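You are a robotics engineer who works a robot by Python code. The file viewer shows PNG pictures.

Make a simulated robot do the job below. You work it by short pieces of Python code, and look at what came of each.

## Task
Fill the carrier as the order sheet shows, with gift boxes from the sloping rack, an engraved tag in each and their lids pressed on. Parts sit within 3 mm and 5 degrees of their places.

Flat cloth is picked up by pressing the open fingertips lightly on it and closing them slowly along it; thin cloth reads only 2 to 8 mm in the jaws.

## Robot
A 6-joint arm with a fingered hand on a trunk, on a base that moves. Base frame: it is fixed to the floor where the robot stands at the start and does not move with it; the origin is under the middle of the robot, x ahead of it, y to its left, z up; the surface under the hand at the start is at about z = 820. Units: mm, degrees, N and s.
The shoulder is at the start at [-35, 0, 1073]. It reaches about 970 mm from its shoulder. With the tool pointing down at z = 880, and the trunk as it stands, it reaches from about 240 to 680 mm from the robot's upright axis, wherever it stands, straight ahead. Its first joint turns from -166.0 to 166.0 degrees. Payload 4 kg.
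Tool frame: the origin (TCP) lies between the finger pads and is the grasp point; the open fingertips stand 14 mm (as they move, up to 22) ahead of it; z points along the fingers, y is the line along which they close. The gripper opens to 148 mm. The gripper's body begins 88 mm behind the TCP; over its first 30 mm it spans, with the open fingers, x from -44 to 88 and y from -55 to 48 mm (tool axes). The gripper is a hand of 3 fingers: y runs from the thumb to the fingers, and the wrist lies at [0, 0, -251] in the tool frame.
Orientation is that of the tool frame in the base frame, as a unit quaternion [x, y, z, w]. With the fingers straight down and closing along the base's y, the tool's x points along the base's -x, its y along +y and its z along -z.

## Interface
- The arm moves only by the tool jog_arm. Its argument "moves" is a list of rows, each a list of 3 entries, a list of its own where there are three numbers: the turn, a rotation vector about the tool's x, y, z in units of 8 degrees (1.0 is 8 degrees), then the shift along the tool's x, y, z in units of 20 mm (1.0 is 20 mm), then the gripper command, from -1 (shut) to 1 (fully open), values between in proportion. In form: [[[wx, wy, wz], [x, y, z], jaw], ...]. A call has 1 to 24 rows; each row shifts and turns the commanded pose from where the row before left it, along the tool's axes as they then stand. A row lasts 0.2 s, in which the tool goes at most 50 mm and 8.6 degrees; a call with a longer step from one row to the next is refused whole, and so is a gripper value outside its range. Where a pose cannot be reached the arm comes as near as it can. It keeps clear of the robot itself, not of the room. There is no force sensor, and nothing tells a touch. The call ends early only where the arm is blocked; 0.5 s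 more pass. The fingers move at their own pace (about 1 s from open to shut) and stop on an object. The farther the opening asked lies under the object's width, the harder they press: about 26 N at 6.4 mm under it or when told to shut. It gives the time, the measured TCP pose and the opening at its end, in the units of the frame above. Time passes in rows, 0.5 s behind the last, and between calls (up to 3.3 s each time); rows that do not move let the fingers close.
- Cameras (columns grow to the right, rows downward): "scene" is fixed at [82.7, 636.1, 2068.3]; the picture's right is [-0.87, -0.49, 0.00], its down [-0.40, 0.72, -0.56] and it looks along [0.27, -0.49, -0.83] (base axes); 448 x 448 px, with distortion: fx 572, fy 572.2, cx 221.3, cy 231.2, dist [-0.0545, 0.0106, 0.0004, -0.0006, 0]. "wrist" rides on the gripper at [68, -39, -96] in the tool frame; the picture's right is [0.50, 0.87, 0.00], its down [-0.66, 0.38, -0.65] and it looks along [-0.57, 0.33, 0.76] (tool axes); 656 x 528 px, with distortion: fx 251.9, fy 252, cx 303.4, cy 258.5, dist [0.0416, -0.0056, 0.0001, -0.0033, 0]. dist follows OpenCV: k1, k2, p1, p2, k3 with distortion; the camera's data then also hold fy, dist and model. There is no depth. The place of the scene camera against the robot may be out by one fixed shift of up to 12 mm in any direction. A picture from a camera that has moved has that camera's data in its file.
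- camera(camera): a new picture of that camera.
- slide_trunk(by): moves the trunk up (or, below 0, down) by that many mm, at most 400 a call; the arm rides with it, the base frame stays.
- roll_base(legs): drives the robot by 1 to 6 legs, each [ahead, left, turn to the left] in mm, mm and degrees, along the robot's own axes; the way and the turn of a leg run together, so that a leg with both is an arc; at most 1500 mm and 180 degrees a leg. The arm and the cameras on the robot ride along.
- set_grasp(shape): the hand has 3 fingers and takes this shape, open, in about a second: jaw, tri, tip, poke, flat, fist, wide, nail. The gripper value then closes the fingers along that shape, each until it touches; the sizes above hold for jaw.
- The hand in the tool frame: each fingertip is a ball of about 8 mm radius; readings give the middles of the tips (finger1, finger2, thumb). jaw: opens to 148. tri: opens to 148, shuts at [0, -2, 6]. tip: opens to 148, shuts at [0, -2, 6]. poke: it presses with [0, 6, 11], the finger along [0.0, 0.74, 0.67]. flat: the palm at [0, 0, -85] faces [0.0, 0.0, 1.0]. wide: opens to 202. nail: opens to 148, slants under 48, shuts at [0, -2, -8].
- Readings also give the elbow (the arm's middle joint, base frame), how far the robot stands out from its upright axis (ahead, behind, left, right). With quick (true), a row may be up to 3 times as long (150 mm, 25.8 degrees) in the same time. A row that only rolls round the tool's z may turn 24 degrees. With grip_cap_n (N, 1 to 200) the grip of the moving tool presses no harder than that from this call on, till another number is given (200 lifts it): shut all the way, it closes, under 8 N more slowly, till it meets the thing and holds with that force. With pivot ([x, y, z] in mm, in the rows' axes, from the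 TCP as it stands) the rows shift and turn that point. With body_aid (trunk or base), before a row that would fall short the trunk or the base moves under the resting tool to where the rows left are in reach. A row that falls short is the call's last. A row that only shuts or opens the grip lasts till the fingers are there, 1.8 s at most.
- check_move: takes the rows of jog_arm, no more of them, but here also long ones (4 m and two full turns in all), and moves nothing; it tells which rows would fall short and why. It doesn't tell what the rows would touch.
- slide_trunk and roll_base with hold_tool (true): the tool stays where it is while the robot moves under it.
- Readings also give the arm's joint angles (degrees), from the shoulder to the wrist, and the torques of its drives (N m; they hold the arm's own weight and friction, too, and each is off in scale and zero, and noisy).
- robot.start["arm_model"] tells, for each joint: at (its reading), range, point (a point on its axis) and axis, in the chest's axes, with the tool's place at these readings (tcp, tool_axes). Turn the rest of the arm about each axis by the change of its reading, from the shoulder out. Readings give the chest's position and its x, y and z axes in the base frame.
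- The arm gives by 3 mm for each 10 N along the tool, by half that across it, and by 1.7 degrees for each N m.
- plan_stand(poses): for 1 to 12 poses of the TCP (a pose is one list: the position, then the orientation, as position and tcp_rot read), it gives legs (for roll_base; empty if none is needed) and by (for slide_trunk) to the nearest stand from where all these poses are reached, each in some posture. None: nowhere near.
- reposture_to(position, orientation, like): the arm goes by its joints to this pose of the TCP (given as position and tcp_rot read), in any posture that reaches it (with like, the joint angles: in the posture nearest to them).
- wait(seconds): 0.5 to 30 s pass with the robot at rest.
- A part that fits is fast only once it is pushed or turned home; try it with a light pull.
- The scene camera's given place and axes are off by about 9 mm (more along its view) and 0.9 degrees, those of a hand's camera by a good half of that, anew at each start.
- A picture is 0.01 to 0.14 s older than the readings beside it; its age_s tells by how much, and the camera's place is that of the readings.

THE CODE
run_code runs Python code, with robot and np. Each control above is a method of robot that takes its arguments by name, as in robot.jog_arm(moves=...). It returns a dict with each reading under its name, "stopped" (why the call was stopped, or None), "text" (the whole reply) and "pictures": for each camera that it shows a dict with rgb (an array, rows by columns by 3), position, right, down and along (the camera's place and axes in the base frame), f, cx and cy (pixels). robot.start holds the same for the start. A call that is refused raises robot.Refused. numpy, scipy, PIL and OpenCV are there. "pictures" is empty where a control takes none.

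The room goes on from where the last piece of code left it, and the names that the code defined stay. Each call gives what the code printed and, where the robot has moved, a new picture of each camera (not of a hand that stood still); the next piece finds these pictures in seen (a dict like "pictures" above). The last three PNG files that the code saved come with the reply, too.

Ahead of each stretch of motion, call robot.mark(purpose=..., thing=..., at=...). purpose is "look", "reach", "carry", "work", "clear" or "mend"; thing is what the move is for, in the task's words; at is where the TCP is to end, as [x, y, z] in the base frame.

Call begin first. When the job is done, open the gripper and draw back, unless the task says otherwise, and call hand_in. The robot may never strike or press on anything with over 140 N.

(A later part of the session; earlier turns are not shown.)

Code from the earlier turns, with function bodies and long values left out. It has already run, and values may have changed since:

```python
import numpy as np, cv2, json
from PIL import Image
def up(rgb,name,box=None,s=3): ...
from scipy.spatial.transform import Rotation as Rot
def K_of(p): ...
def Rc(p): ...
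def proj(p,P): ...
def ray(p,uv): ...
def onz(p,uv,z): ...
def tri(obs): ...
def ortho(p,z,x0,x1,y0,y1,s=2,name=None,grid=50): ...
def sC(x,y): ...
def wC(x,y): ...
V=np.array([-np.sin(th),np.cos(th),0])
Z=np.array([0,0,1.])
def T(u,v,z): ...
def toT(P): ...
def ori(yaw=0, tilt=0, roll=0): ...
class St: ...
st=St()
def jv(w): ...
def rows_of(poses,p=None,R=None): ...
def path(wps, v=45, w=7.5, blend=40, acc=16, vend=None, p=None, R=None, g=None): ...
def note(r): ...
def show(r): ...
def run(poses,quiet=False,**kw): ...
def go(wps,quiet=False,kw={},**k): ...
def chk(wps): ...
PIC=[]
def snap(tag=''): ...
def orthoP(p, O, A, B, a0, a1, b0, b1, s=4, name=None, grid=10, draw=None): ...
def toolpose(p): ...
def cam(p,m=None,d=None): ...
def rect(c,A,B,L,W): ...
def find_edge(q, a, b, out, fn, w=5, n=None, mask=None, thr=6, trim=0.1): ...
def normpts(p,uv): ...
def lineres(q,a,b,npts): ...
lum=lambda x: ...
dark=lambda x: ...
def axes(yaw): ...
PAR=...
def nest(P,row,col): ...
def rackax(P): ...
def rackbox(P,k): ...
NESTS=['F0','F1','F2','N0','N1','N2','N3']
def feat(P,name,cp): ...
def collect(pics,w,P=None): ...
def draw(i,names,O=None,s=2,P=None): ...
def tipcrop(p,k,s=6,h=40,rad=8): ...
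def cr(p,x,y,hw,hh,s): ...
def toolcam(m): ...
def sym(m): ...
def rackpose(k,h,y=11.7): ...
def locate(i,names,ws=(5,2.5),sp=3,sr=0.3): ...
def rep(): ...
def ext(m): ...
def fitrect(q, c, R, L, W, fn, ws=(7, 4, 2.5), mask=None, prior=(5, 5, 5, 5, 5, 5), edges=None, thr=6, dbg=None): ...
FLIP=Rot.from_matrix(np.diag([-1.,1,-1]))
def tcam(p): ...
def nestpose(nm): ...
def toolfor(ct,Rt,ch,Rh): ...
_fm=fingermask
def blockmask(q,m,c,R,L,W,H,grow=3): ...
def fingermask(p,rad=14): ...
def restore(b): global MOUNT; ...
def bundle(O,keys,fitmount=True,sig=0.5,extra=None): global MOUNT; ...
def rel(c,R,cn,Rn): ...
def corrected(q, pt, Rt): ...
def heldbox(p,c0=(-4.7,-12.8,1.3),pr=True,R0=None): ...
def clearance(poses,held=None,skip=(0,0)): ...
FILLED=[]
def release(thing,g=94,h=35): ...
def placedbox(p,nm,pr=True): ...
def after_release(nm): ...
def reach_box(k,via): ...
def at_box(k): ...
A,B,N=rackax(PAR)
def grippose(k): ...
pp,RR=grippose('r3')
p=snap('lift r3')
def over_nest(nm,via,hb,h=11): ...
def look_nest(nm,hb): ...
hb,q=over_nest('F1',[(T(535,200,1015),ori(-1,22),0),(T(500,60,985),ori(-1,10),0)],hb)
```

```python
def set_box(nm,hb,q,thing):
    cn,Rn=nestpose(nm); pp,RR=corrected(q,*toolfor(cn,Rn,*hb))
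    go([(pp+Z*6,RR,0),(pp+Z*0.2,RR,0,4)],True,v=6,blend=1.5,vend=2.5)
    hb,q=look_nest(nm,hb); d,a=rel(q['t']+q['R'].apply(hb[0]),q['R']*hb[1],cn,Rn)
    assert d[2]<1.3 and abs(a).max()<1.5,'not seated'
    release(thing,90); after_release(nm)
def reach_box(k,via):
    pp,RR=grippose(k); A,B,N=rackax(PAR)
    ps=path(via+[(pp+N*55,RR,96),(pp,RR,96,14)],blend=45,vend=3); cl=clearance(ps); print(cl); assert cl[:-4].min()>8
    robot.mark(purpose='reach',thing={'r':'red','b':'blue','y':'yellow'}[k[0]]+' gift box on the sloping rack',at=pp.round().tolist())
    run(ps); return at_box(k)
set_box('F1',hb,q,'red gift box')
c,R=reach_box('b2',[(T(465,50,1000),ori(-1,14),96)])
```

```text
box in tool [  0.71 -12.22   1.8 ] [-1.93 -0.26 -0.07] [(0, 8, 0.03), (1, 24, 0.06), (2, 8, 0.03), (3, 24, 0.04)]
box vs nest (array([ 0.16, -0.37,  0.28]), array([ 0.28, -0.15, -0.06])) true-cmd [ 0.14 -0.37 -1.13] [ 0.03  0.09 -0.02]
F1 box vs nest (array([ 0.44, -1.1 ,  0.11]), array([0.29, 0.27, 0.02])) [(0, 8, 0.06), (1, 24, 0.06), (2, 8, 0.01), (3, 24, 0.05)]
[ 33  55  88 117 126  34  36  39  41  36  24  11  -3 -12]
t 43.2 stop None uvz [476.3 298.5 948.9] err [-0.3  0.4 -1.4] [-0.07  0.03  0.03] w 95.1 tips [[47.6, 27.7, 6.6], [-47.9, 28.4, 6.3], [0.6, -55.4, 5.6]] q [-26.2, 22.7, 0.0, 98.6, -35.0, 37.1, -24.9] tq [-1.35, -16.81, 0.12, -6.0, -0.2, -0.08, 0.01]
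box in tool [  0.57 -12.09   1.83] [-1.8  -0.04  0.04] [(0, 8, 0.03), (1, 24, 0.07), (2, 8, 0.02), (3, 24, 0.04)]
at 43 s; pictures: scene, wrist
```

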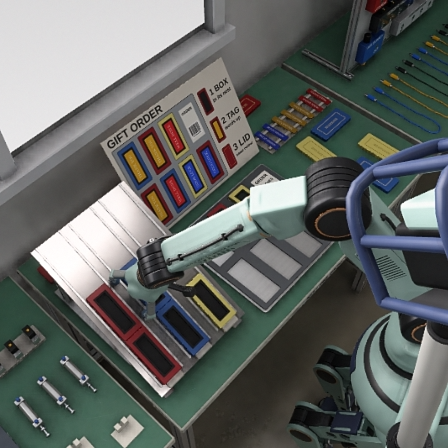

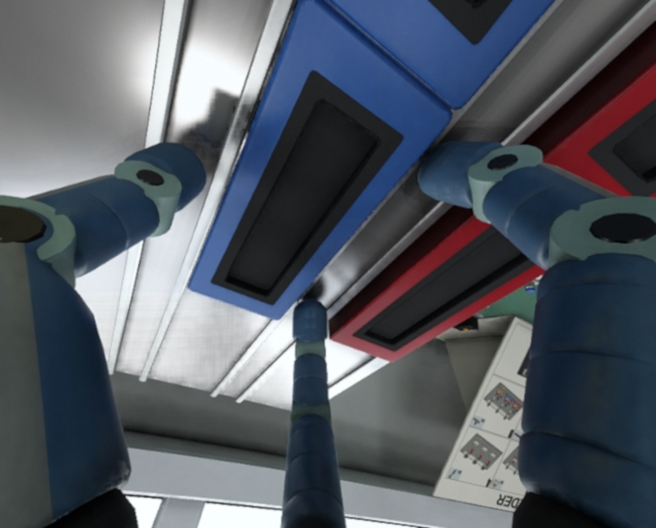

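```python
def take_box(nm,thing,via):
    A,B,N=rackax(PAR)
    r=run([(st.p,st.R,0)],True,grip_cap_n=12); p=snap('grip'); hb=heldbox(p,(0.5,-12,1.6),R0=FLIP*Rot.from_euler('x',2,degrees=True)); print(r['grip_width'],r['fingertips'])
    assert hb[0][2]<2.6 and 58<r['grip_width']<65
    robot.mark(purpose='carry',thing=thing+' to its nest',at=(nestpose(nm)[0]+V*13).round().tolist())
    cn,Rn=nestpose(nm); pp,RR=toolfor(cn+Z*12,Rn,*hb)
    ps=path([(st.p+N*14+A*0.8,st.R,0,9),(st.p+N*50+A*2,st.R,0,22)]+via+[(pp+Z*55,RR,0),(pp,RR,0,18)],blend=40,acc=12); cl=clearance(ps,(127,55,-13)); print(cl)
    assert cl[4:-3].min()>4
    run(ps); return look_nest(nm,hb)
hb,q=take_box('F0','blue gift box',[(T(465,70,990),ori(-1,14),0)])
```

```text
box in tool [  0.24 -10.76   1.62] [-0.51  0.14  0.26] [(0, 8, 0.03), (1, 24, 0.04), (2, 8, 0.03), (3, 24, 0.03)]
66.1 [[27.5, 21.7, 3.5], [-30.1, 25.4, 4.8], [0.3, -44.0, 6.4]]
Traceback (most recent call last):
  File "code36", line 11, in <module>
    hb,q=take_box('F0','blue gift box',[(T(465,70,990),ori(-1,14),0)])
         ~~~~~~~~^^^^^^^^^^^^^^^^^^^^^^^^^^^^^^^^^^^^^^^^^^^^^^^^^^^^^
  File "code36", line 5, in take_box
    assert hb[0][2]<2.6 and 58<r['grip_width']<65
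           ^^^^^^^^^^^^^^^^^^^^^^^^^^^^^^^^^^^^^^
AssertionError
at 45 s; pictures: scene, wrist
```

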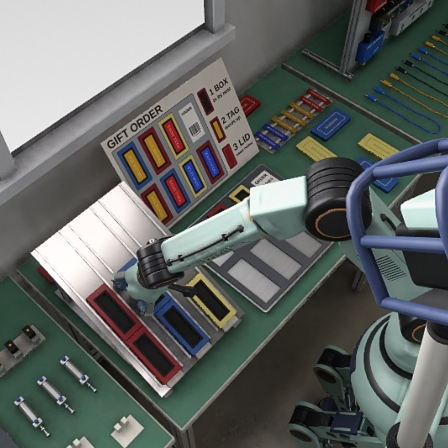

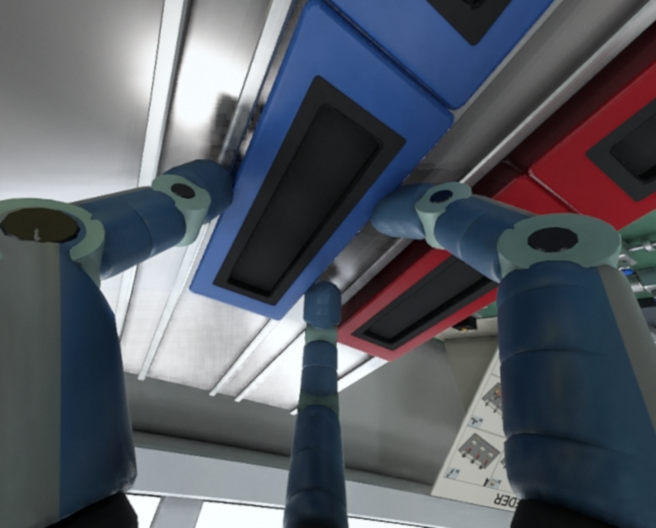

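```python
A,B,N=rackax(PAR)
r=run([(st.p+N*1.3,st.R,0),(st.p+N*1.3,st.R,0)])
p=snap('grip'); hb=heldbox(p,(0.5,-12,1.6),R0=FLIP*Rot.from_euler('x',2,degrees=True))
```

```text
t 45.8 stop None uvz [476.5 298.  950.5] err [ 0.3 -0.3 -1. ] [-0.19  0.15  0.11] w 65.3 tips [[27.5, 21.7, 3.5], [-27.8, 21.0, 4.0], [0.3, -44.0, 6.4]] q [-26.3, 22.6, 0.0, 98.6, -35.1, 37.2, -25.0] tq [-1.53, -16.83, 0.07, -6.99, -0.13, -0.23, 0.08]
box in tool [  0.15 -10.78   1.88] [-1.02 -0.16  0.54] [(0, 8, 0.02), (1, 24, 0.06), (2, 8, 0.02), (3, 24, 0.04)]
at 46 s; pictures: scene, wrist
```

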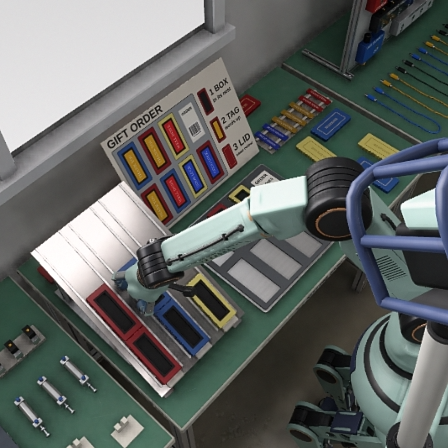

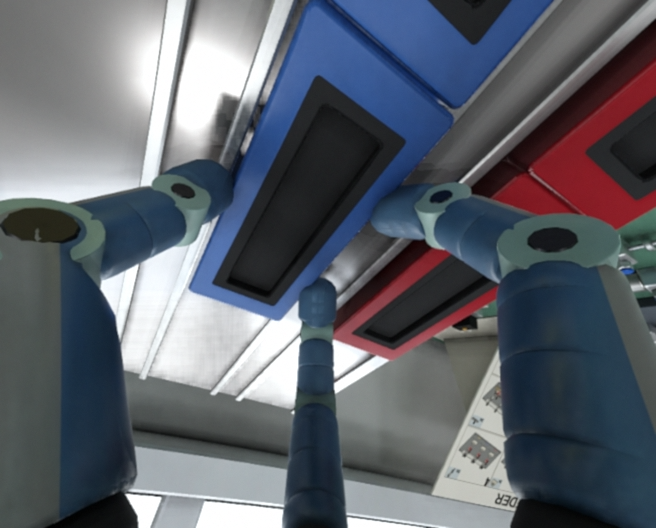

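```python
robot.mark(purpose='carry',thing='blue gift box to its nest',at=(nestpose('F0')[0]+V*13).round().tolist())
r=go([(st.p+N*36+A*1.5,st.R,0)],v=14,acc=6,vend=10)
p=snap('lift b2'); hb=heldbox(p,hb[0],R0=hb[1])
```

```text
t 47.0 stop None uvz [462.5 298.1 984.2] err [-0.5 -0.3 -0.8] [-0.21  0.04  0.12] w 65.0 tips [[26.7, 21.7, 4.6], [-28.2, 21.9, 4.0], [0.3, -44.0, 6.4]] q [-27.6, 18.5, 0.0, 99.2, -33.2, 40.7, -26.5] tq [-1.22, -16.02, 0.12, -6.82, -0.19, -0.09, -0.02]
box in tool [  0.22 -10.67   2.01] [-0.88 -0.12  0.37] [(0, 8, 0.02), (1, 24, 0.06), (2, 8, 0.02), (3, 24, 0.04)]
at 47 s; pictures: scene, wrist
```

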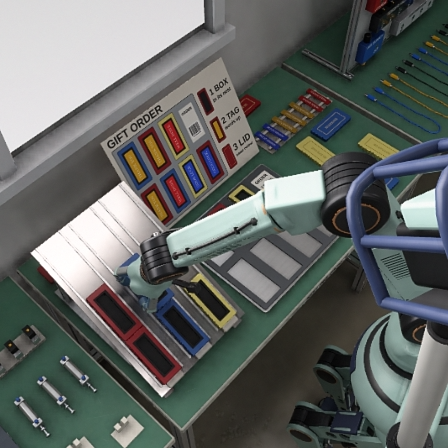

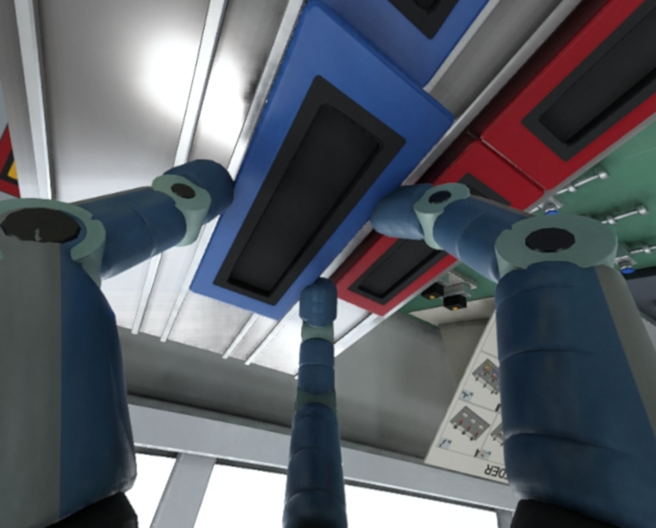

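```python
hb,q=over_nest('F0',[(T(455,240,992),ori(-1,23),0),(T(460,65,985),ori(-1,14),0)],hb,12)
```

```text
[ 24  28  28  23  18 104  84  59  42  24   7  -4]
t 49.7 stop None uvz [493.   70.7 859.9] err [ 1.4 -0.1 -0.5] [-0.02  0.24  0.17] w 64.4 tips [[26.3, 20.7, 4.6], [-28.2, 21.9, 4.0], [0.3, -44.0, 6.4]] q [3.8, 30.1, 0.0, 96.9, -0.3, 43.7, -80.5] tq [0.13, -19.18, 0.14, -5.4, 0.0, -0.05, 0.06]
box in tool [  0.26 -10.84   2.04] [-0.89  0.48 -0.35] [(0, 8, 0.02), (1, 24, 0.06), (2, 8, 0.03), (3, 24, 0.03)]
box vs nest (array([ 0.71,  0.41, 11.04]), array([-0.  ,  0.84,  0.85])) true-cmd [ 0.84  0.39 -0.94] [0.05 0.24 0.14]
at 50 s; pictures: scene, wrist
```

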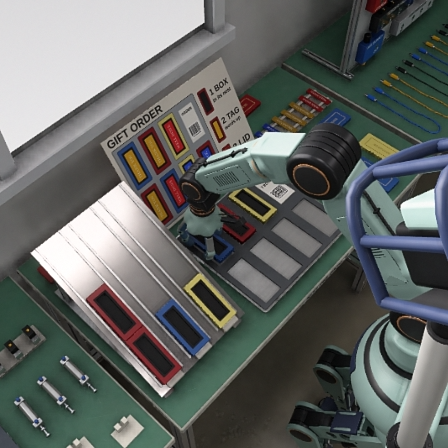

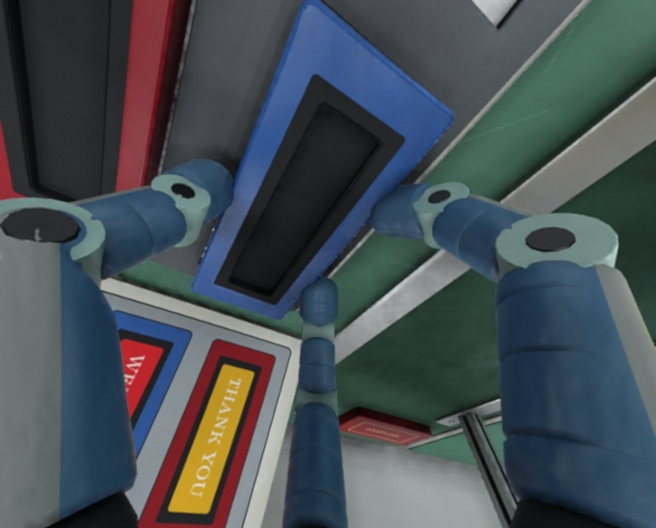

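```python
PLACED={}
for j,p in enumerate(PIC):
    if p['tag'].startswith('after '): nm=p['tag'][6:]; c_,R_=placedbox(p,nm); cn,Rn=nestpose(nm); d,a=rel(c_,R_,cn,Rn); PLACED[nm]=(d[0],d[1],a[2])
_feat=feat
def boxpose(nm):
    cn,Rn=nestpose(nm); a,b,y=PLACED[nm]; return cn+Rn.apply([a,b,0]),Rn*Rot.from_euler('z',y,degrees=True)
def feat(P,name,cp):
    if name[0]=='p':
        c,R=boxpose(name[1:]); M=R.as_matrix(); return rect(c,M[:,0],M[:,1],P['iL'],P['iW']),dark
    return _feat(P,name,cp)
def fingermask(p,rad=14):
    m=_fm(p,rad); q=cam(p)
    if 'held' in p:
        c,R,L,W,H=p['held']; blockmask(q,m,q['t']+q['R'].apply(c),q['R']*R,L,W,H)
    return m
def collect(pics,w,P=None):
    P=P or PAR; O=[]
    for i,names in pics.items():
        p=PIC[i]; q=cam(p); m=fingermask(p); m2=m.copy()
        for nm in p.get('filled',[]): blockmask(q,m2,*nestpose(nm),127,55,11)
        for nm in names:
            E,fn=feat(P,nm,q['position'])
            for j,(a,b,o) in enumerate(E):
                uv=find_edge(q,a,b,o,fn,w,mask=m if nm[0]=='p' else m2,n=30,trim=0.04)
                if len(uv)>=3: O.append((i,nm,j,normpts(p,uv),uv))
    return O
def marks(): return [n for n in NESTS if n not in FILLED]+['label']+['p'+n for n in PLACED]
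def look_nest(nm,hb):
    p=snap('over '+nm); hb=heldbox(p,hb[0],R0=hb[1]); p['held']=hb+(127,55,15); p['filled']=list(FILLED)
    q=locate(len(PIC)-1,marks(),sp=1.5,sr=0.2); cn,Rn=nestpose(nm)
    print('box vs nest',rel(q['t']+q['R'].apply(hb[0]),q['R']*hb[1],cn,Rn),'true-cmd',(q['t']-st.p).round(2),(q['R']*st.R.inv()).as_rotvec(degrees=True).round(2)); return hb,q
def after_release(nm):
    FILLED.append(nm); p=snap('after '+nm); p['filled']=list(FILLED); q=locate(len(PIC)-1,marks(),sp=1.5,sr=0.2); c_,R_=placedbox(p,nm)
    d,a=rel(c_,R_,*nestpose(nm)); PLACED[nm]=(d[0],d[1],a[2]); return p
hb,q=look_nest('F0',hb); i_lid=len(PIC)-1
Image.fromarray(draw(i_lid,marks(),collect({i_lid:marks()},2.5))).save('a.png')
```

```text
F2 box vs nest (array([ 0.45, -1.12, -0.14]), array([-0.17,  0.18, -0.05])) [(0, 8, 0.03), (1, 24, 0.04), (2, 8, 0.02), (3, 24, 0.02)]
F1 box vs nest (array([ 0.44, -1.1 ,  0.11]), array([0.29, 0.27, 0.02])) [(0, 8, 0.06), (1, 24, 0.06), (2, 8, 0.01), (3, 24, 0.05)]
box in tool [  0.26 -10.84   2.03] [-0.89  0.49 -0.35] [(0, 8, 0.03), (1, 24, 0.06), (2, 8, 0.03), (3, 24, 0.03)]
box vs nest (array([ 0.03, -0.83, 10.83]), array([0.03, 0.89, 0.91])) true-cmd [-0.12 -0.66 -1.15] [0.09 0.27 0.2 ]
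at 50 s; pictures: a.png
```

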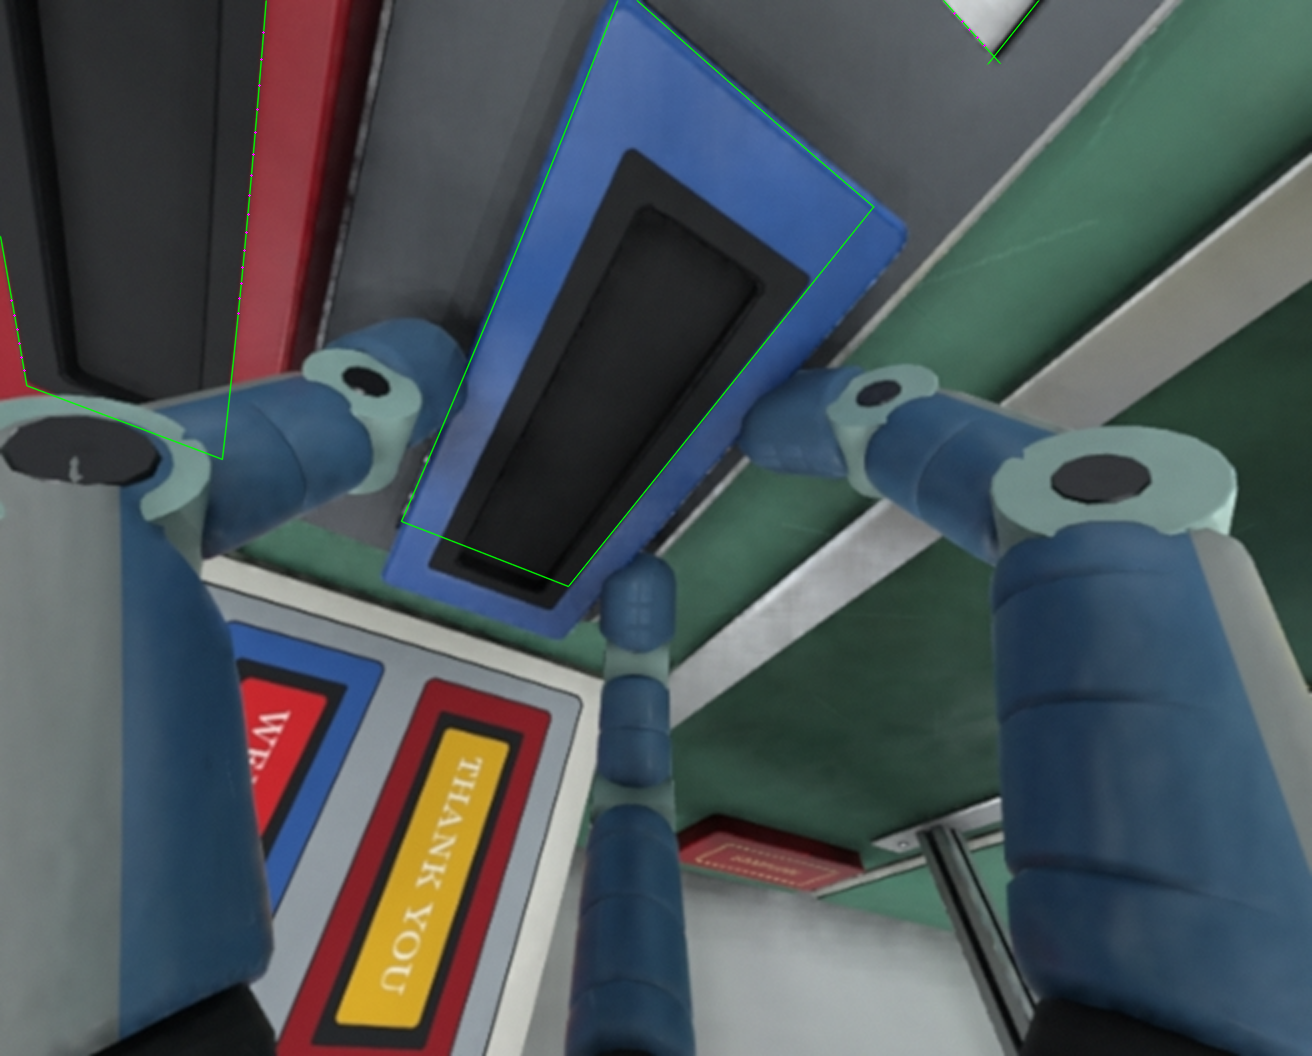

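```python
def grippose(k):
    pp,RR=rackpose(k,3.0,12.6); return pp,RR*Rot.from_euler('x',1.0,degrees=True)
def set_box(nm,hb,q,thing):
    cn,Rn=nestpose(nm); pp,RR=corrected(q,*toolfor(cn+V*0.4,Rn,*hb))
    go([(pp+Z*6,RR,0),(pp+Z*0.1,RR,0,4)],True,v=6,blend=1.5,vend=2.5)
    hb,q=look_nest(nm,hb); d,a=rel(q['t']+q['R'].apply(hb[0]),q['R']*hb[1],cn,Rn)
    assert d[2]<1.3 and abs(a).max()<1.5,'not seated'
    release(thing,90); after_release(nm)
set_box('F0',hb,q,'blue gift box')
c,R=reach_box('r2',[(T(460,72,1000),ori(-1,14),96)])
```

```text
box in tool [  0.29 -10.94   2.03] [-0.9   0.49 -0.4 ] [(0, 8, 0.04), (1, 24, 0.05), (2, 8, 0.03), (3, 24, 0.02)]
box vs nest (array([-0.14, -0.12,  0.3 ]), array([-0.02,  0.06, -0.03])) true-cmd [-0.3  -1.05 -0.96] [0.07 0.33 0.12]
F0 box vs nest (array([-0.43, -0.55, -0.3 ]), array([-0.04,  0.39,  0.08])) [(0, 8, 0.08), (1, 24, 0.03), (2, 8, 0.02), (3, 24, 0.03)]
[ 34  60  97 124  33  35  37  39  41  42  37  25  11  -2 -11]
t 56.1 stop None uvz [477.3 388.8 950.1] err [-1.1  0.8 -0.7] [-0.17  0.34  0.01] w 94.7 tips [[47.3, 28.5, 6.3], [-48.0, 27.8, 6.2], [-0.6, -56.0, 7.1]] q [-33.2, 31.1, 0.0, 84.0, -33.1, 45.3, -22.7] tq [-1.8, -18.63, 0.16, -6.53, -0.34, -0.22, 0.06]
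box in tool [  0.6  -12.39   2.95] [-1.2  -0.14  0.01] [(0, 8, 0.03), (1, 24, 0.07), (2, 8, 0.02), (3, 24, 0.04)]
at 56 s; pictures: scene, wrist
```

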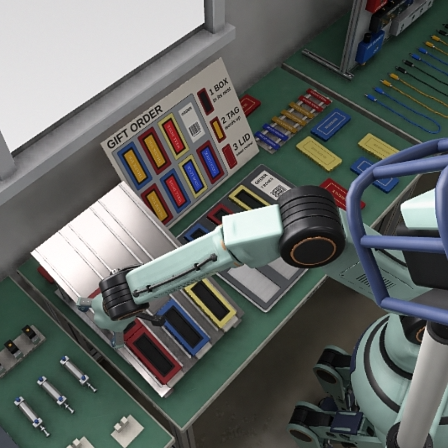

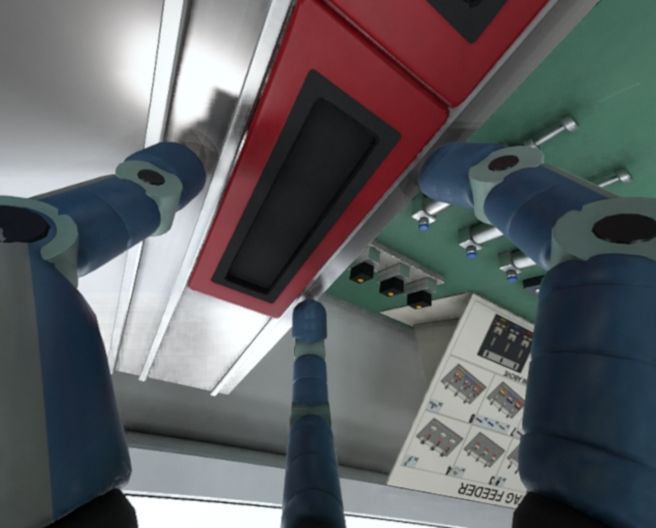

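```python
def take_box(nm,thing,via,c):
    A,B,N=rackax(PAR); dz=c[2]-2.3; pre=[(st.p-N*dz,st.R,st.g)] if abs(dz)>0.4 else []
    p0=pre[0][0] if pre else st.p
    r=run(pre+[(p0,st.R,0)],True,grip_cap_n=12); p=snap('grip'); hb=heldbox(p,(0.5,-12,1.8),R0=FLIP*Rot.from_euler('x',2,degrees=True)); print(r['grip_width'],r['fingertips'])
    ft=np.array(r['fingertips']); assert hb[0][2]<2.8 and max(ft[:2,1])-ft[2,1]<67.5
    robot.mark(purpose='carry',thing=thing+' to its nest',at=(nestpose(nm)[0]+V*13).round().tolist())
    cn,Rn=nestpose(nm); pp,RR=toolfor(cn+Z*12,Rn,*hb)
    ps=path([(st.p+N*14+A*0.8,st.R,0,9),(st.p+N*52+A*2,st.R,0,22)]+via+[(pp+Z*55,RR,0),(pp,RR,0,18)],blend=40,acc=12); cl=clearance(ps,(127,55,-13)); print(cl)
    assert cl[4:-3].min()>4
    run(ps); return look_nest(nm,hb)
hb,q=take_box('N3','red gift box',[(T(415,100,975),ori(-1,18),0)],c)
```

```text
box in tool [  0.21 -10.73   1.48] [-1.42 -0.19  0.04] [(0, 8, 0.04), (1, 24, 0.09), (2, 8, 0.02), (3, 24, 0.04)]
62.7 [[24.7, 21.4, 4.1], [-23.3, 20.4, 3.7], [0.1, -43.7, 6.7]]
[-7  3 21 36 35 33 31 29 28 25 88 82 76 70 64 58 52 39 22  4 -5]
t 63.1 stop None uvz [ 335.8 -185.2  859.1] err [ 1.  -1.3 -0.7] [-0.   -0.12  0.28] w 62.8 tips [[25.2, 20.3, 4.0], [-22.9, 20.2, 3.5], [0.5, -45.8, 5.3]] q [38.3, 18.9, 0.0, 123.4, 9.4, 29.9, -122.7] tq [1.0, -13.46, 0.11, -4.18, 0.11, -0.09, 0.0]
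box in tool [  0.03 -11.6    1.66] [-1.49  0.05 -0.02] [(0, 8, 0.05), (1, 24, 0.05), (2, 8, 0.02), (3, 24, 0.03)]
box vs nest (array([ 0.25, -0.83, 12.07]), array([0.1 , 0.03, 0.36])) true-cmd [0.01 0.04 0.24] [-0.02 -0.2   0.3 ]
at 63 s; pictures: scene, wrist
```

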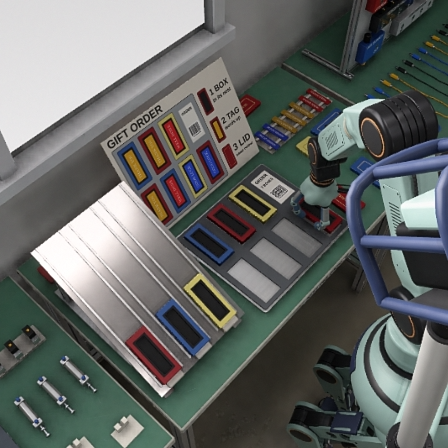

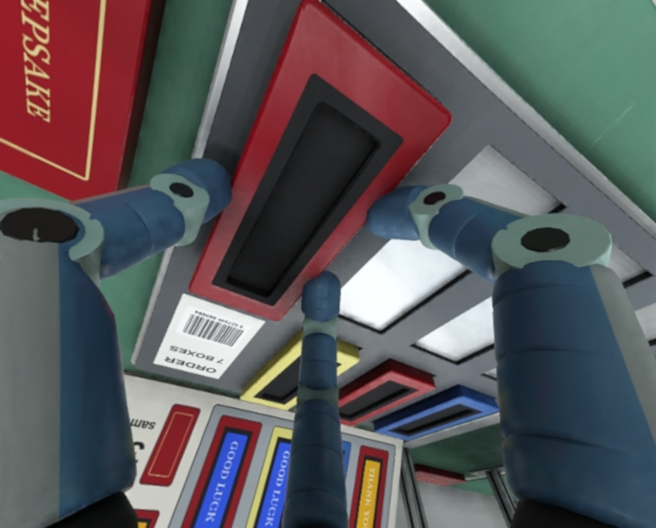

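```python
set_box('N3',hb,q,'red gift box')
t_=chk([(T(345,80,945),ori(-1,14),96),(grippose('y1')[0]+N*55,grippose('y1')[1],96),grippose('y1')+(96,)]); print(t_); assert t_.startswith('every row')
c,R=reach_box('y1',[(T(335,80,950),ori(-1,16),96)])
```

```text
box in tool [  0.11 -11.58   1.62] [-1.44  0.03 -0.08] [(0, 8, 0.03), (1, 24, 0.06), (2, 8, 0.02), (3, 24, 0.02)]
box vs nest (array([-0.17,  0.71, -0.02]), array([ 0.13, -0.  , -0.13])) true-cmd [0.04 0.33 0.11] [ 0.16 -0.23  0.12]
N3 box vs nest (array([-0.22, -0.49,  0.04]), array([ 0.12,  0.17, -0.14])) [(0, 8, 0.02), (1, 24, 0.05), (2, 8, 0.01), (3, 24, 0.03)]
every row is in reach
fingertips at the last pose, as now bent (base frame): [[365.0, 163.0, 875.0], [445.0, 142.0, 911.0], [385.0, 74.0, 894.0]]
[ 24  29  37  46  55  64  71  74  41  42  36  24  11  -3 -11]
t 70.5 stop None uvz [359.  210.5 899.3] err [ 0.1  0.1 -0.1] [0.03 0.18 0.05] w 96.0 tips [[48.7, 27.8, 6.6], [-46.4, 27.1, 5.4], [-0.5, -55.0, 6.1]] q [-25.9, 11.4, 0.0, 130.4, -61.9, 22.2, 5.5] tq [-0.93, -12.55, -0.08, -4.42, -0.22, 0.01, 0.04]
box in tool [  0.76 -11.67   3.51] [-0.96 -0.12 -0.03] [(0, 8, 0.04), (1, 24, 0.07), (2, 8, 0.01), (3, 24, 0.02)]
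at 70 s; pictures: scene, wrist
```

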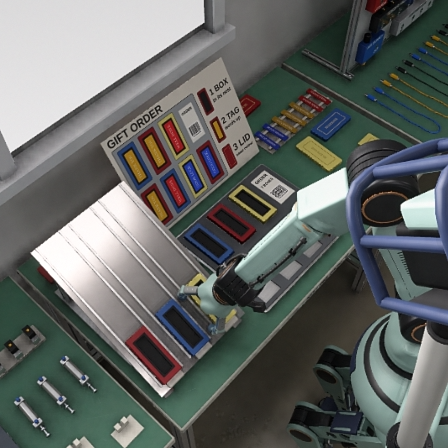

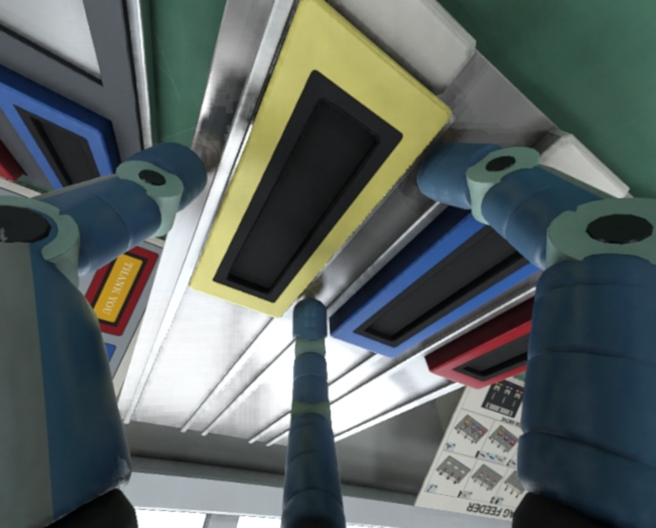

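```python
hb,q=take_box('N2','yellow gift box',[(T(335,70,938),ori(-1,12),0)],c)
```

```text
box in tool [ 0.46 -9.84  1.88] [-0.47  0.01 -0.01] [(0, 8, 0.04), (1, 24, 0.03), (2, 8, 0.02), (3, 24, 0.02)]
64.4 [[28.6, 21.4, 4.0], [-25.0, 20.8, 4.3], [-0.2, -43.2, 5.2]]
[-7  2 20 34 30 24 60 59 56 54 51 39 22  5 -4]
t 76.3 stop None uvz [338.1 -99.7 860.2] err [ 1.4 -0.8 -0.2] [ 0.   -0.05  0.09] w 63.7 tips [[27.4, 20.3, 4.3], [-25.0, 20.8, 4.3], [-0.2, -43.2, 5.2]] q [27.0, 15.4, 0.0, 128.2, 8.6, 27.9, -110.8] tq [0.69, -13.09, 0.01, -4.26, 0.07, -0.1, 0.02]
box in tool [  0.53 -10.05   2.03] [-0.6   0.04  0.  ] [(0, 8, 0.02), (1, 24, 0.04), (2, 8, 0.02), (3, 24, 0.03)]
box vs nest (array([-0.06, -0.04, 11.95]), array([ 0.22, -0.08,  0.22])) true-cmd [0.   0.17 0.11] [ 0.06 -0.12  0.23]
at 76 s; pictures: scene, wrist
```

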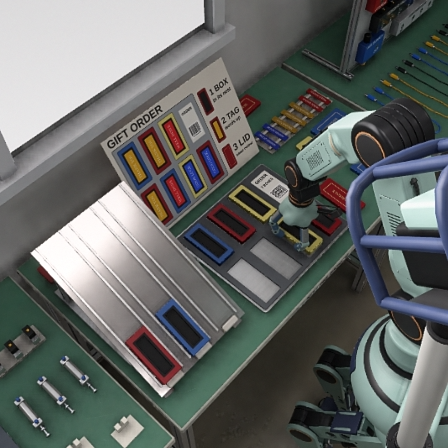

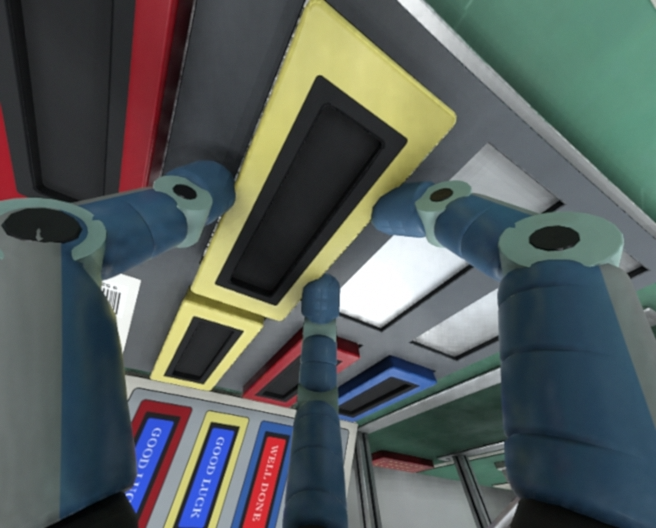

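```python
set_box('N2',hb,q,'yellow gift box')
c,R=reach_box('b1',[(T(335,80,948),ori(-1,14),96)])
```

```text
box in tool [  0.56 -10.09   1.86] [-0.62 -0.07 -0.01] [(0, 8, 0.04), (1, 24, 0.06), (2, 8, 0.03), (3, 24, 0.02)]
box vs nest (array([0.25, 0.13, 0.29]), array([-0.17,  0.17,  0.22])) true-cmd [ 0.21 -0.11  0.09] [-0.06  0.2   0.44]
N2 box vs nest (array([ 0.31, -0.7 ,  0.02]), array([0.02, 0.12, 0.22])) [(0, 8, 0.04), (1, 24, 0.07), (2, 8, 0.01), (3, 24, 0.04)]
[ 26  34  45  58  69  74  37  39  41  42  36  24  11  -3 -11]
t 82.7 stop None uvz [360.2 299.8 897.6] err [-0.6 -0.6 -1.7] [-0.13 -0.02  0.14] w 96.4 tips [[48.0, 27.6, 6.2], [-47.6, 28.8, 6.1], [-0.2, -56.8, 6.5]] q [-35.6, 18.5, 0.0, 118.9, -54.2, 29.9, 5.0] tq [-0.82, -15.01, 0.04, -5.29, -0.1, 0.02, -0.01]
box in tool [ -0.03 -11.83   3.18] [-1.14  0.12  0.14] [(0, 8, 0.03), (1, 24, 0.07), (2, 8, 0.02), (3, 24, 0.04)]
at 83 s; pictures: scene, wrist
```

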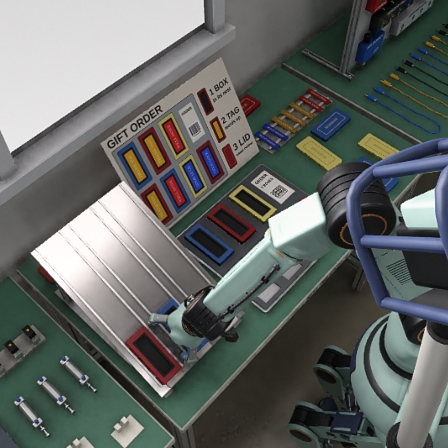

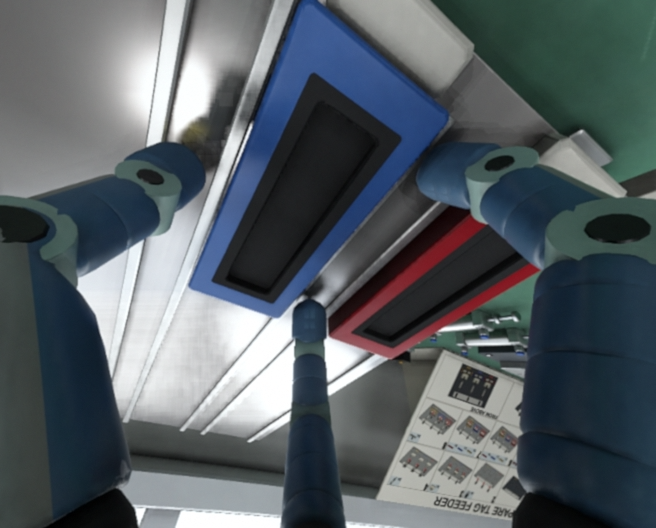

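```python
hb,q=take_box('N1','blue gift box',[(T(335,90,940),ori(-1,14),0)],c)
```

```text
box in tool [ 0.18 -9.84  1.82] [-0.62  0.12  0.12] [(0, 8, 0.07), (1, 24, 0.06), (2, 8, 0.02), (3, 24, 0.04)]
64.0 [[24.9, 22.4, 4.6], [-27.9, 21.9, 4.5], [0.4, -42.3, 6.3]]
[-7  3 21 35 33 30 26 23 59 55 51 39 22  5 -4]
t 88.5 stop None uvz [338.1 -13.  859.7] err [ 0.2  0.2 -0.6] [-0.02  0.28  0.2 ] w 63.5 tips [[23.8, 19.2, 3.8], [-27.1, 21.8, 4.3], [0.4, -42.3, 6.3]] q [13.4, 13.9, 0.0, 129.7, 3.3, 27.2, -92.8] tq [0.56, -12.59, -0.04, -3.94, 0.05, -0.07, 0.02]
box in tool [ -0.01 -10.26   1.99] [-0.81  0.15  0.04] [(0, 8, 0.05), (1, 24, 0.06), (2, 8, 0.03), (3, 24, 0.03)]
box vs nest (array([ 0.37, -0.53, 12.1 ]), array([0.09, 0.35, 0.34])) true-cmd [ 0.12 -0.14  0.24] [-0.01  0.34  0.25]
at 88 s; pictures: scene, wrist
```

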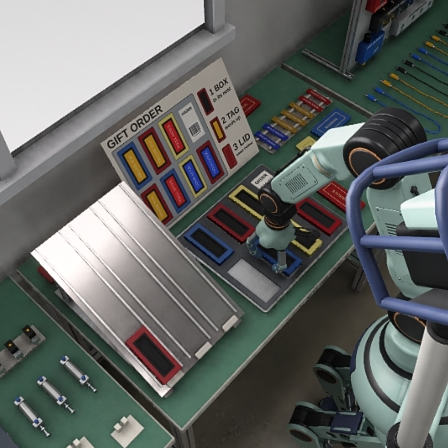

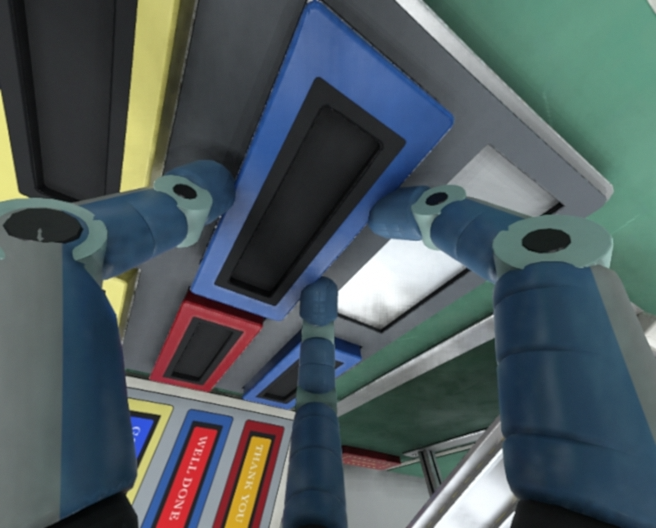

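```python
set_box('N1',hb,q,'blue gift box')
c,R=reach_box('r1',[(T(335,90,945),ori(-1,14),96)])
```

```text
box in tool [ -0.09 -10.27   1.88] [-0.83  0.76  0.06] [(0, 8, 0.03), (1, 24, 0.03), (2, 8, 0.03), (3, 24, 0.02)]
box vs nest (array([-0.22, -0.08,  0.75]), array([-0.08,  0.36, -0.13])) true-cmd [-0.26 -0.53  0.77] [-0.16  0.12  0.15]
N1 box vs nest (array([-0.06, -1.3 ,  0.56]), array([-0.09,  0.38,  0.03])) [(0, 8, 0.01), (1, 24, 0.08), (2, 8, 0.02), (3, 24, 0.02)]
[ 27  39  57  69  33  35  37  39  41  42  37  25  11  -3 -11]
t 95.6 stop None uvz [362.  388.8 899.1] err [-0.6 -1.5 -0.1] [0.01 0.21 0.17] w 95.2 tips [[48.9, 28.0, 6.7], [-47.6, 28.1, 6.0], [0.8, -55.6, 5.9]] q [-42.5, 26.9, 0.0, 104.1, -46.4, 37.8, 1.6] tq [-2.24, -16.31, 0.12, -5.31, -0.28, -0.05, 0.02]
box in tool [  0.1  -11.83   3.09] [-1.18 -0.16  0.16] [(0, 8, 0.05), (1, 24, 0.07), (2, 8, 0.02), (3, 24, 0.05)]
at 96 s; pictures: scene, wrist
```

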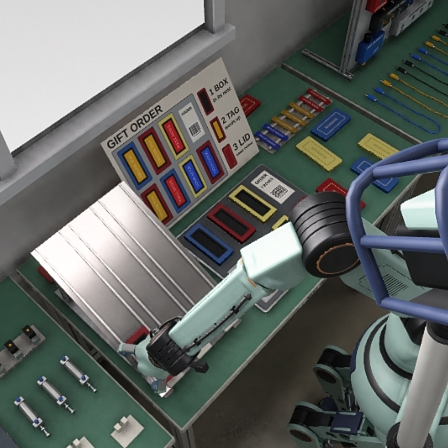

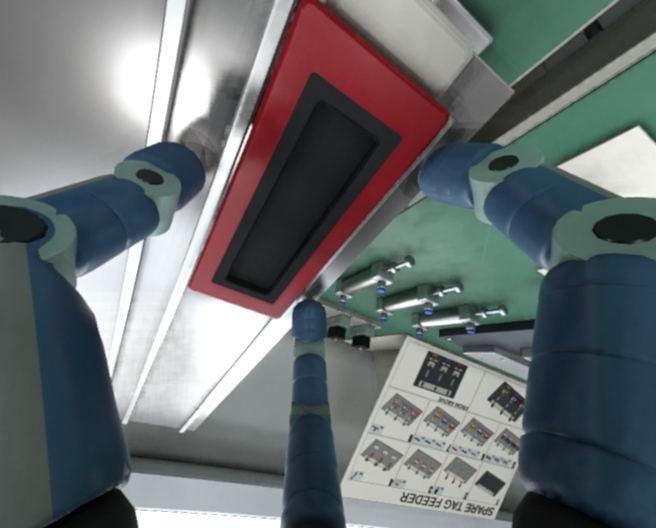

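```python
hb,q=take_box('N0','red gift box',[(T(335,110,942),ori(-1,16),0)],c)
```

```text
box in tool [ -0.98 -11.13   2.45] [-0.62 -0.16  0.21] [(0, 8, 0.05), (1, 24, 0.08), (2, 8, 0.0), (3, 24, 0.05)]
70.7 [[32.5, 21.7, 4.6], [-33.7, 25.0, 4.0], [0.1, -44.9, 6.9]]
Traceback (most recent call last):
  File "code48", line 2, in <module>
    hb,q=take_box('N0','red gift box',[(T(335,110,942),ori(-1,16),0)],c)
         ~~~~~~~~^^^^^^^^^^^^^^^^^^^^^^^^^^^^^^^^^^^^^^^^^^^^^^^^^^^^^^^
  File "code42", line 6, in take_box
    ft=np.array(r['fingertips']); assert hb[0][2]<2.8 and max(ft[:2,1])-ft[2,1]<67.5
                                         ^^^^^^^^^^^^^^^^^^^^^^^^^^^^^^^^^^^^^^^^^^^
AssertionError
at 97 s; pictures: scene, wrist
```

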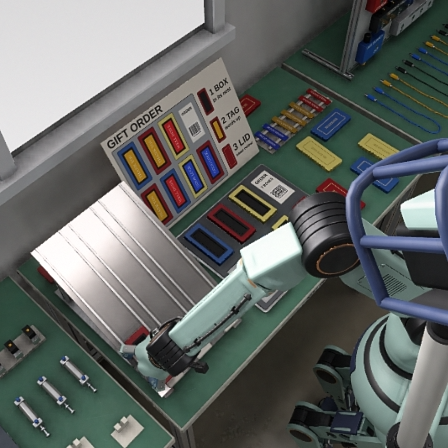

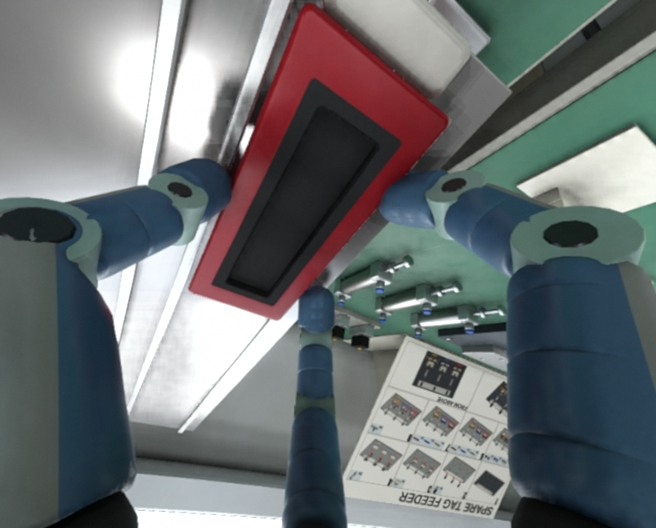

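```python
A,B,N=rackax(PAR)
r=run([(st.p+N*1.0,st.R,0),(st.p+N*1.0,st.R,0),(st.p+N*1.0,st.R,0)])
p=snap('grip'); hb=heldbox(p,(-0.5,-11,2.2),R0=FLIP*Rot.from_euler('x',1,degrees=True))
```

```text
t 97.8 stop None uvz [362.1 388.8 898.7] err [-0.4 -1.6 -0.7] [0.01 0.21 0.17] w 63.0 tips [[23.8, 20.0, 3.3], [-25.7, 20.7, 3.9], [0.1, -43.4, 6.3]] q [-42.5, 27.0, 0.0, 104.1, -46.5, 37.7, 1.7] tq [-2.01, -17.47, -0.14, -5.56, -0.31, 0.0, 0.05]
box in tool [ -0.64 -10.89   2.45] [-1.17  0.14 -0.45] [(0, 8, 0.05), (1, 24, 0.07), (2, 8, 0.02), (3, 24, 0.03)]
at 98 s; pictures: scene, wrist
```

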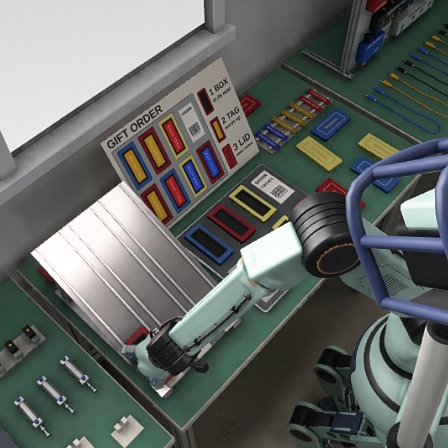

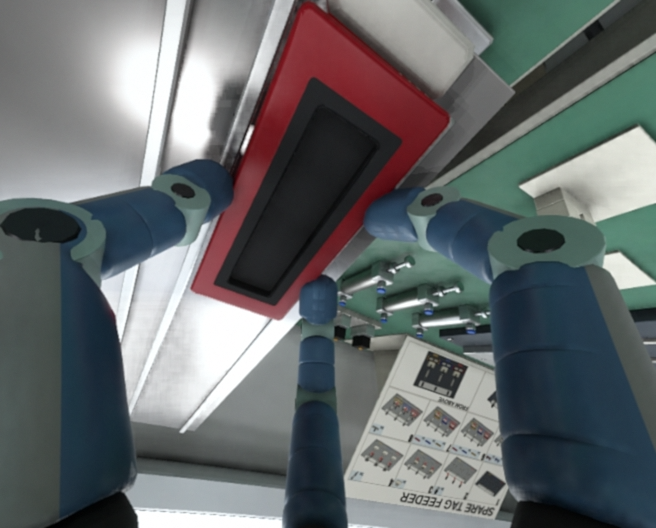

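```python
robot.mark(purpose='carry',thing='red gift box to its nest',at=(nestpose('N0')[0]+V*13).round().tolist())
r=go([(st.p+N*30+A*1.5,st.R,0)],True,v=14,acc=6,vend=10)
p=snap('lift r1'); h2=heldbox(p,hb[0],R0=hb[1]); assert abs(h2[0][2]-hb[0][2])<0.7; hb=h2
hb,q=over_nest('N0',[(T(338,350,945),ori(-1,23),0),(T(335,110,942),ori(-1,16),0)],hb,12)
```

```text
box in tool [ -0.33 -11.86   2.79] [-1.21  0.23 -1.13] [(0, 8, 0.02), (1, 24, 0.05), (2, 8, 0.03), (3, 24, 0.06)]
[22 33 35 33 30 28 26 59 54 42 25  7 -3]
t 101.9 stop None uvz [340.9  74.1 860.8] err [ 1.3 -0.9 -0.3] [-0.14  0.11  0.41] w 64.8 tips [[25.8, 18.1, 3.8], [-26.6, 18.7, 4.0], [0.2, -46.2, 6.1]] q [-0.7, 14.5, 0.0, 127.9, -3.4, 28.1, -71.9] tq [-0.36, -13.68, 0.05, -3.96, -0.05, -0.06, 0.05]
box in tool [ -0.55 -12.72   2.71] [-1.41  0.42 -0.96] [(0, 8, 0.04), (1, 24, 0.07), (2, 8, 0.03), (3, 24, 0.04)]
box vs nest (array([ 1.12, -2.71, 11.4 ]), array([0.12, 0.19, 0.37])) true-cmd [ 0.33 -1.97 -0.71] [-0.09  0.03  0.54]
at 102 s; pictures: scene, wrist
```

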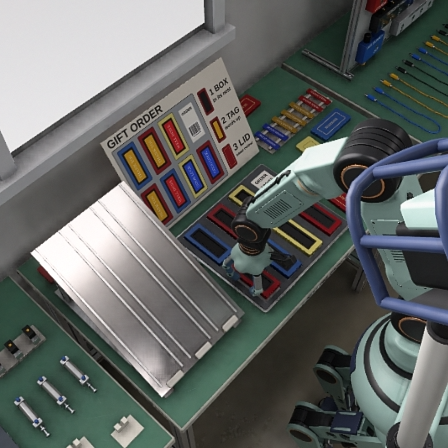

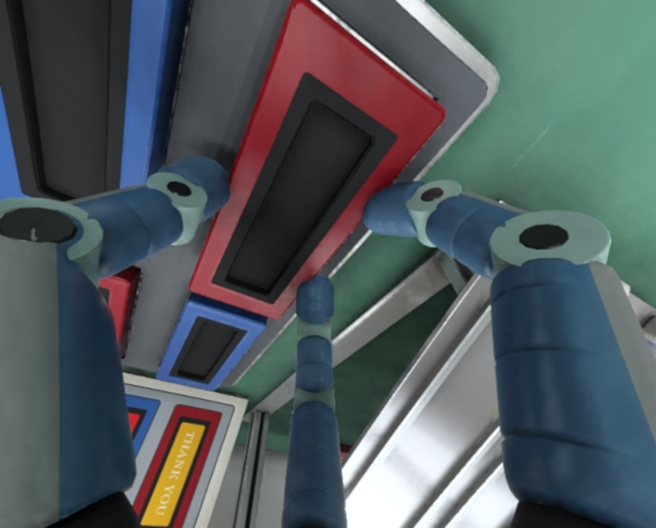

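```python
j=len(PIC)-1; Oj=collect({j:marks()},2.5); print([(o[1],o[2],len(o[3])) for o in Oj],PLACED)
Image.fromarray(draw(j,marks(),Oj)).save('a.png')
A_,B_=axes(PAR['cyaw']); cN=nest(PAR,'N',0)
k1=[k for k,p in enumerate(PIC) if p['tag']=='over N1'][0]
Image.fromarray(np.hstack([orthoP(cam(PIC[k]),cN,A_,B_,-100,20,-40,60,6,grid=10) for k in (k1,j)])).save('b.png')
```

```text
[('pF1', 3, 3), ('pF0', 0, 30), ('pF0', 1, 30), ('pF0', 2, 30), ('pF0', 3, 30), ('pN1', 1, 10), ('pN1', 3, 14)] {'F2': (np.float64(0.45), np.float64(-1.12), np.float64(-0.05)), 'F1': (np.float64(0.44), np.float64(-1.1), np.float64(0.02)), 'F0': (np.float64(-0.43), np.float64(-0.55), np.float64(0.08)), 'N3': (np.float64(-0.22), np.float64(-0.49), np.float64(-0.14)), 'N2': (np.float64(0.31), np.float64(-0.7), np.float64(0.22)), 'N1': (np.float64(-0.06), np.float64(-1.3), np.float64(0.03))}
at 102 s; pictures: a.png, b.png
```

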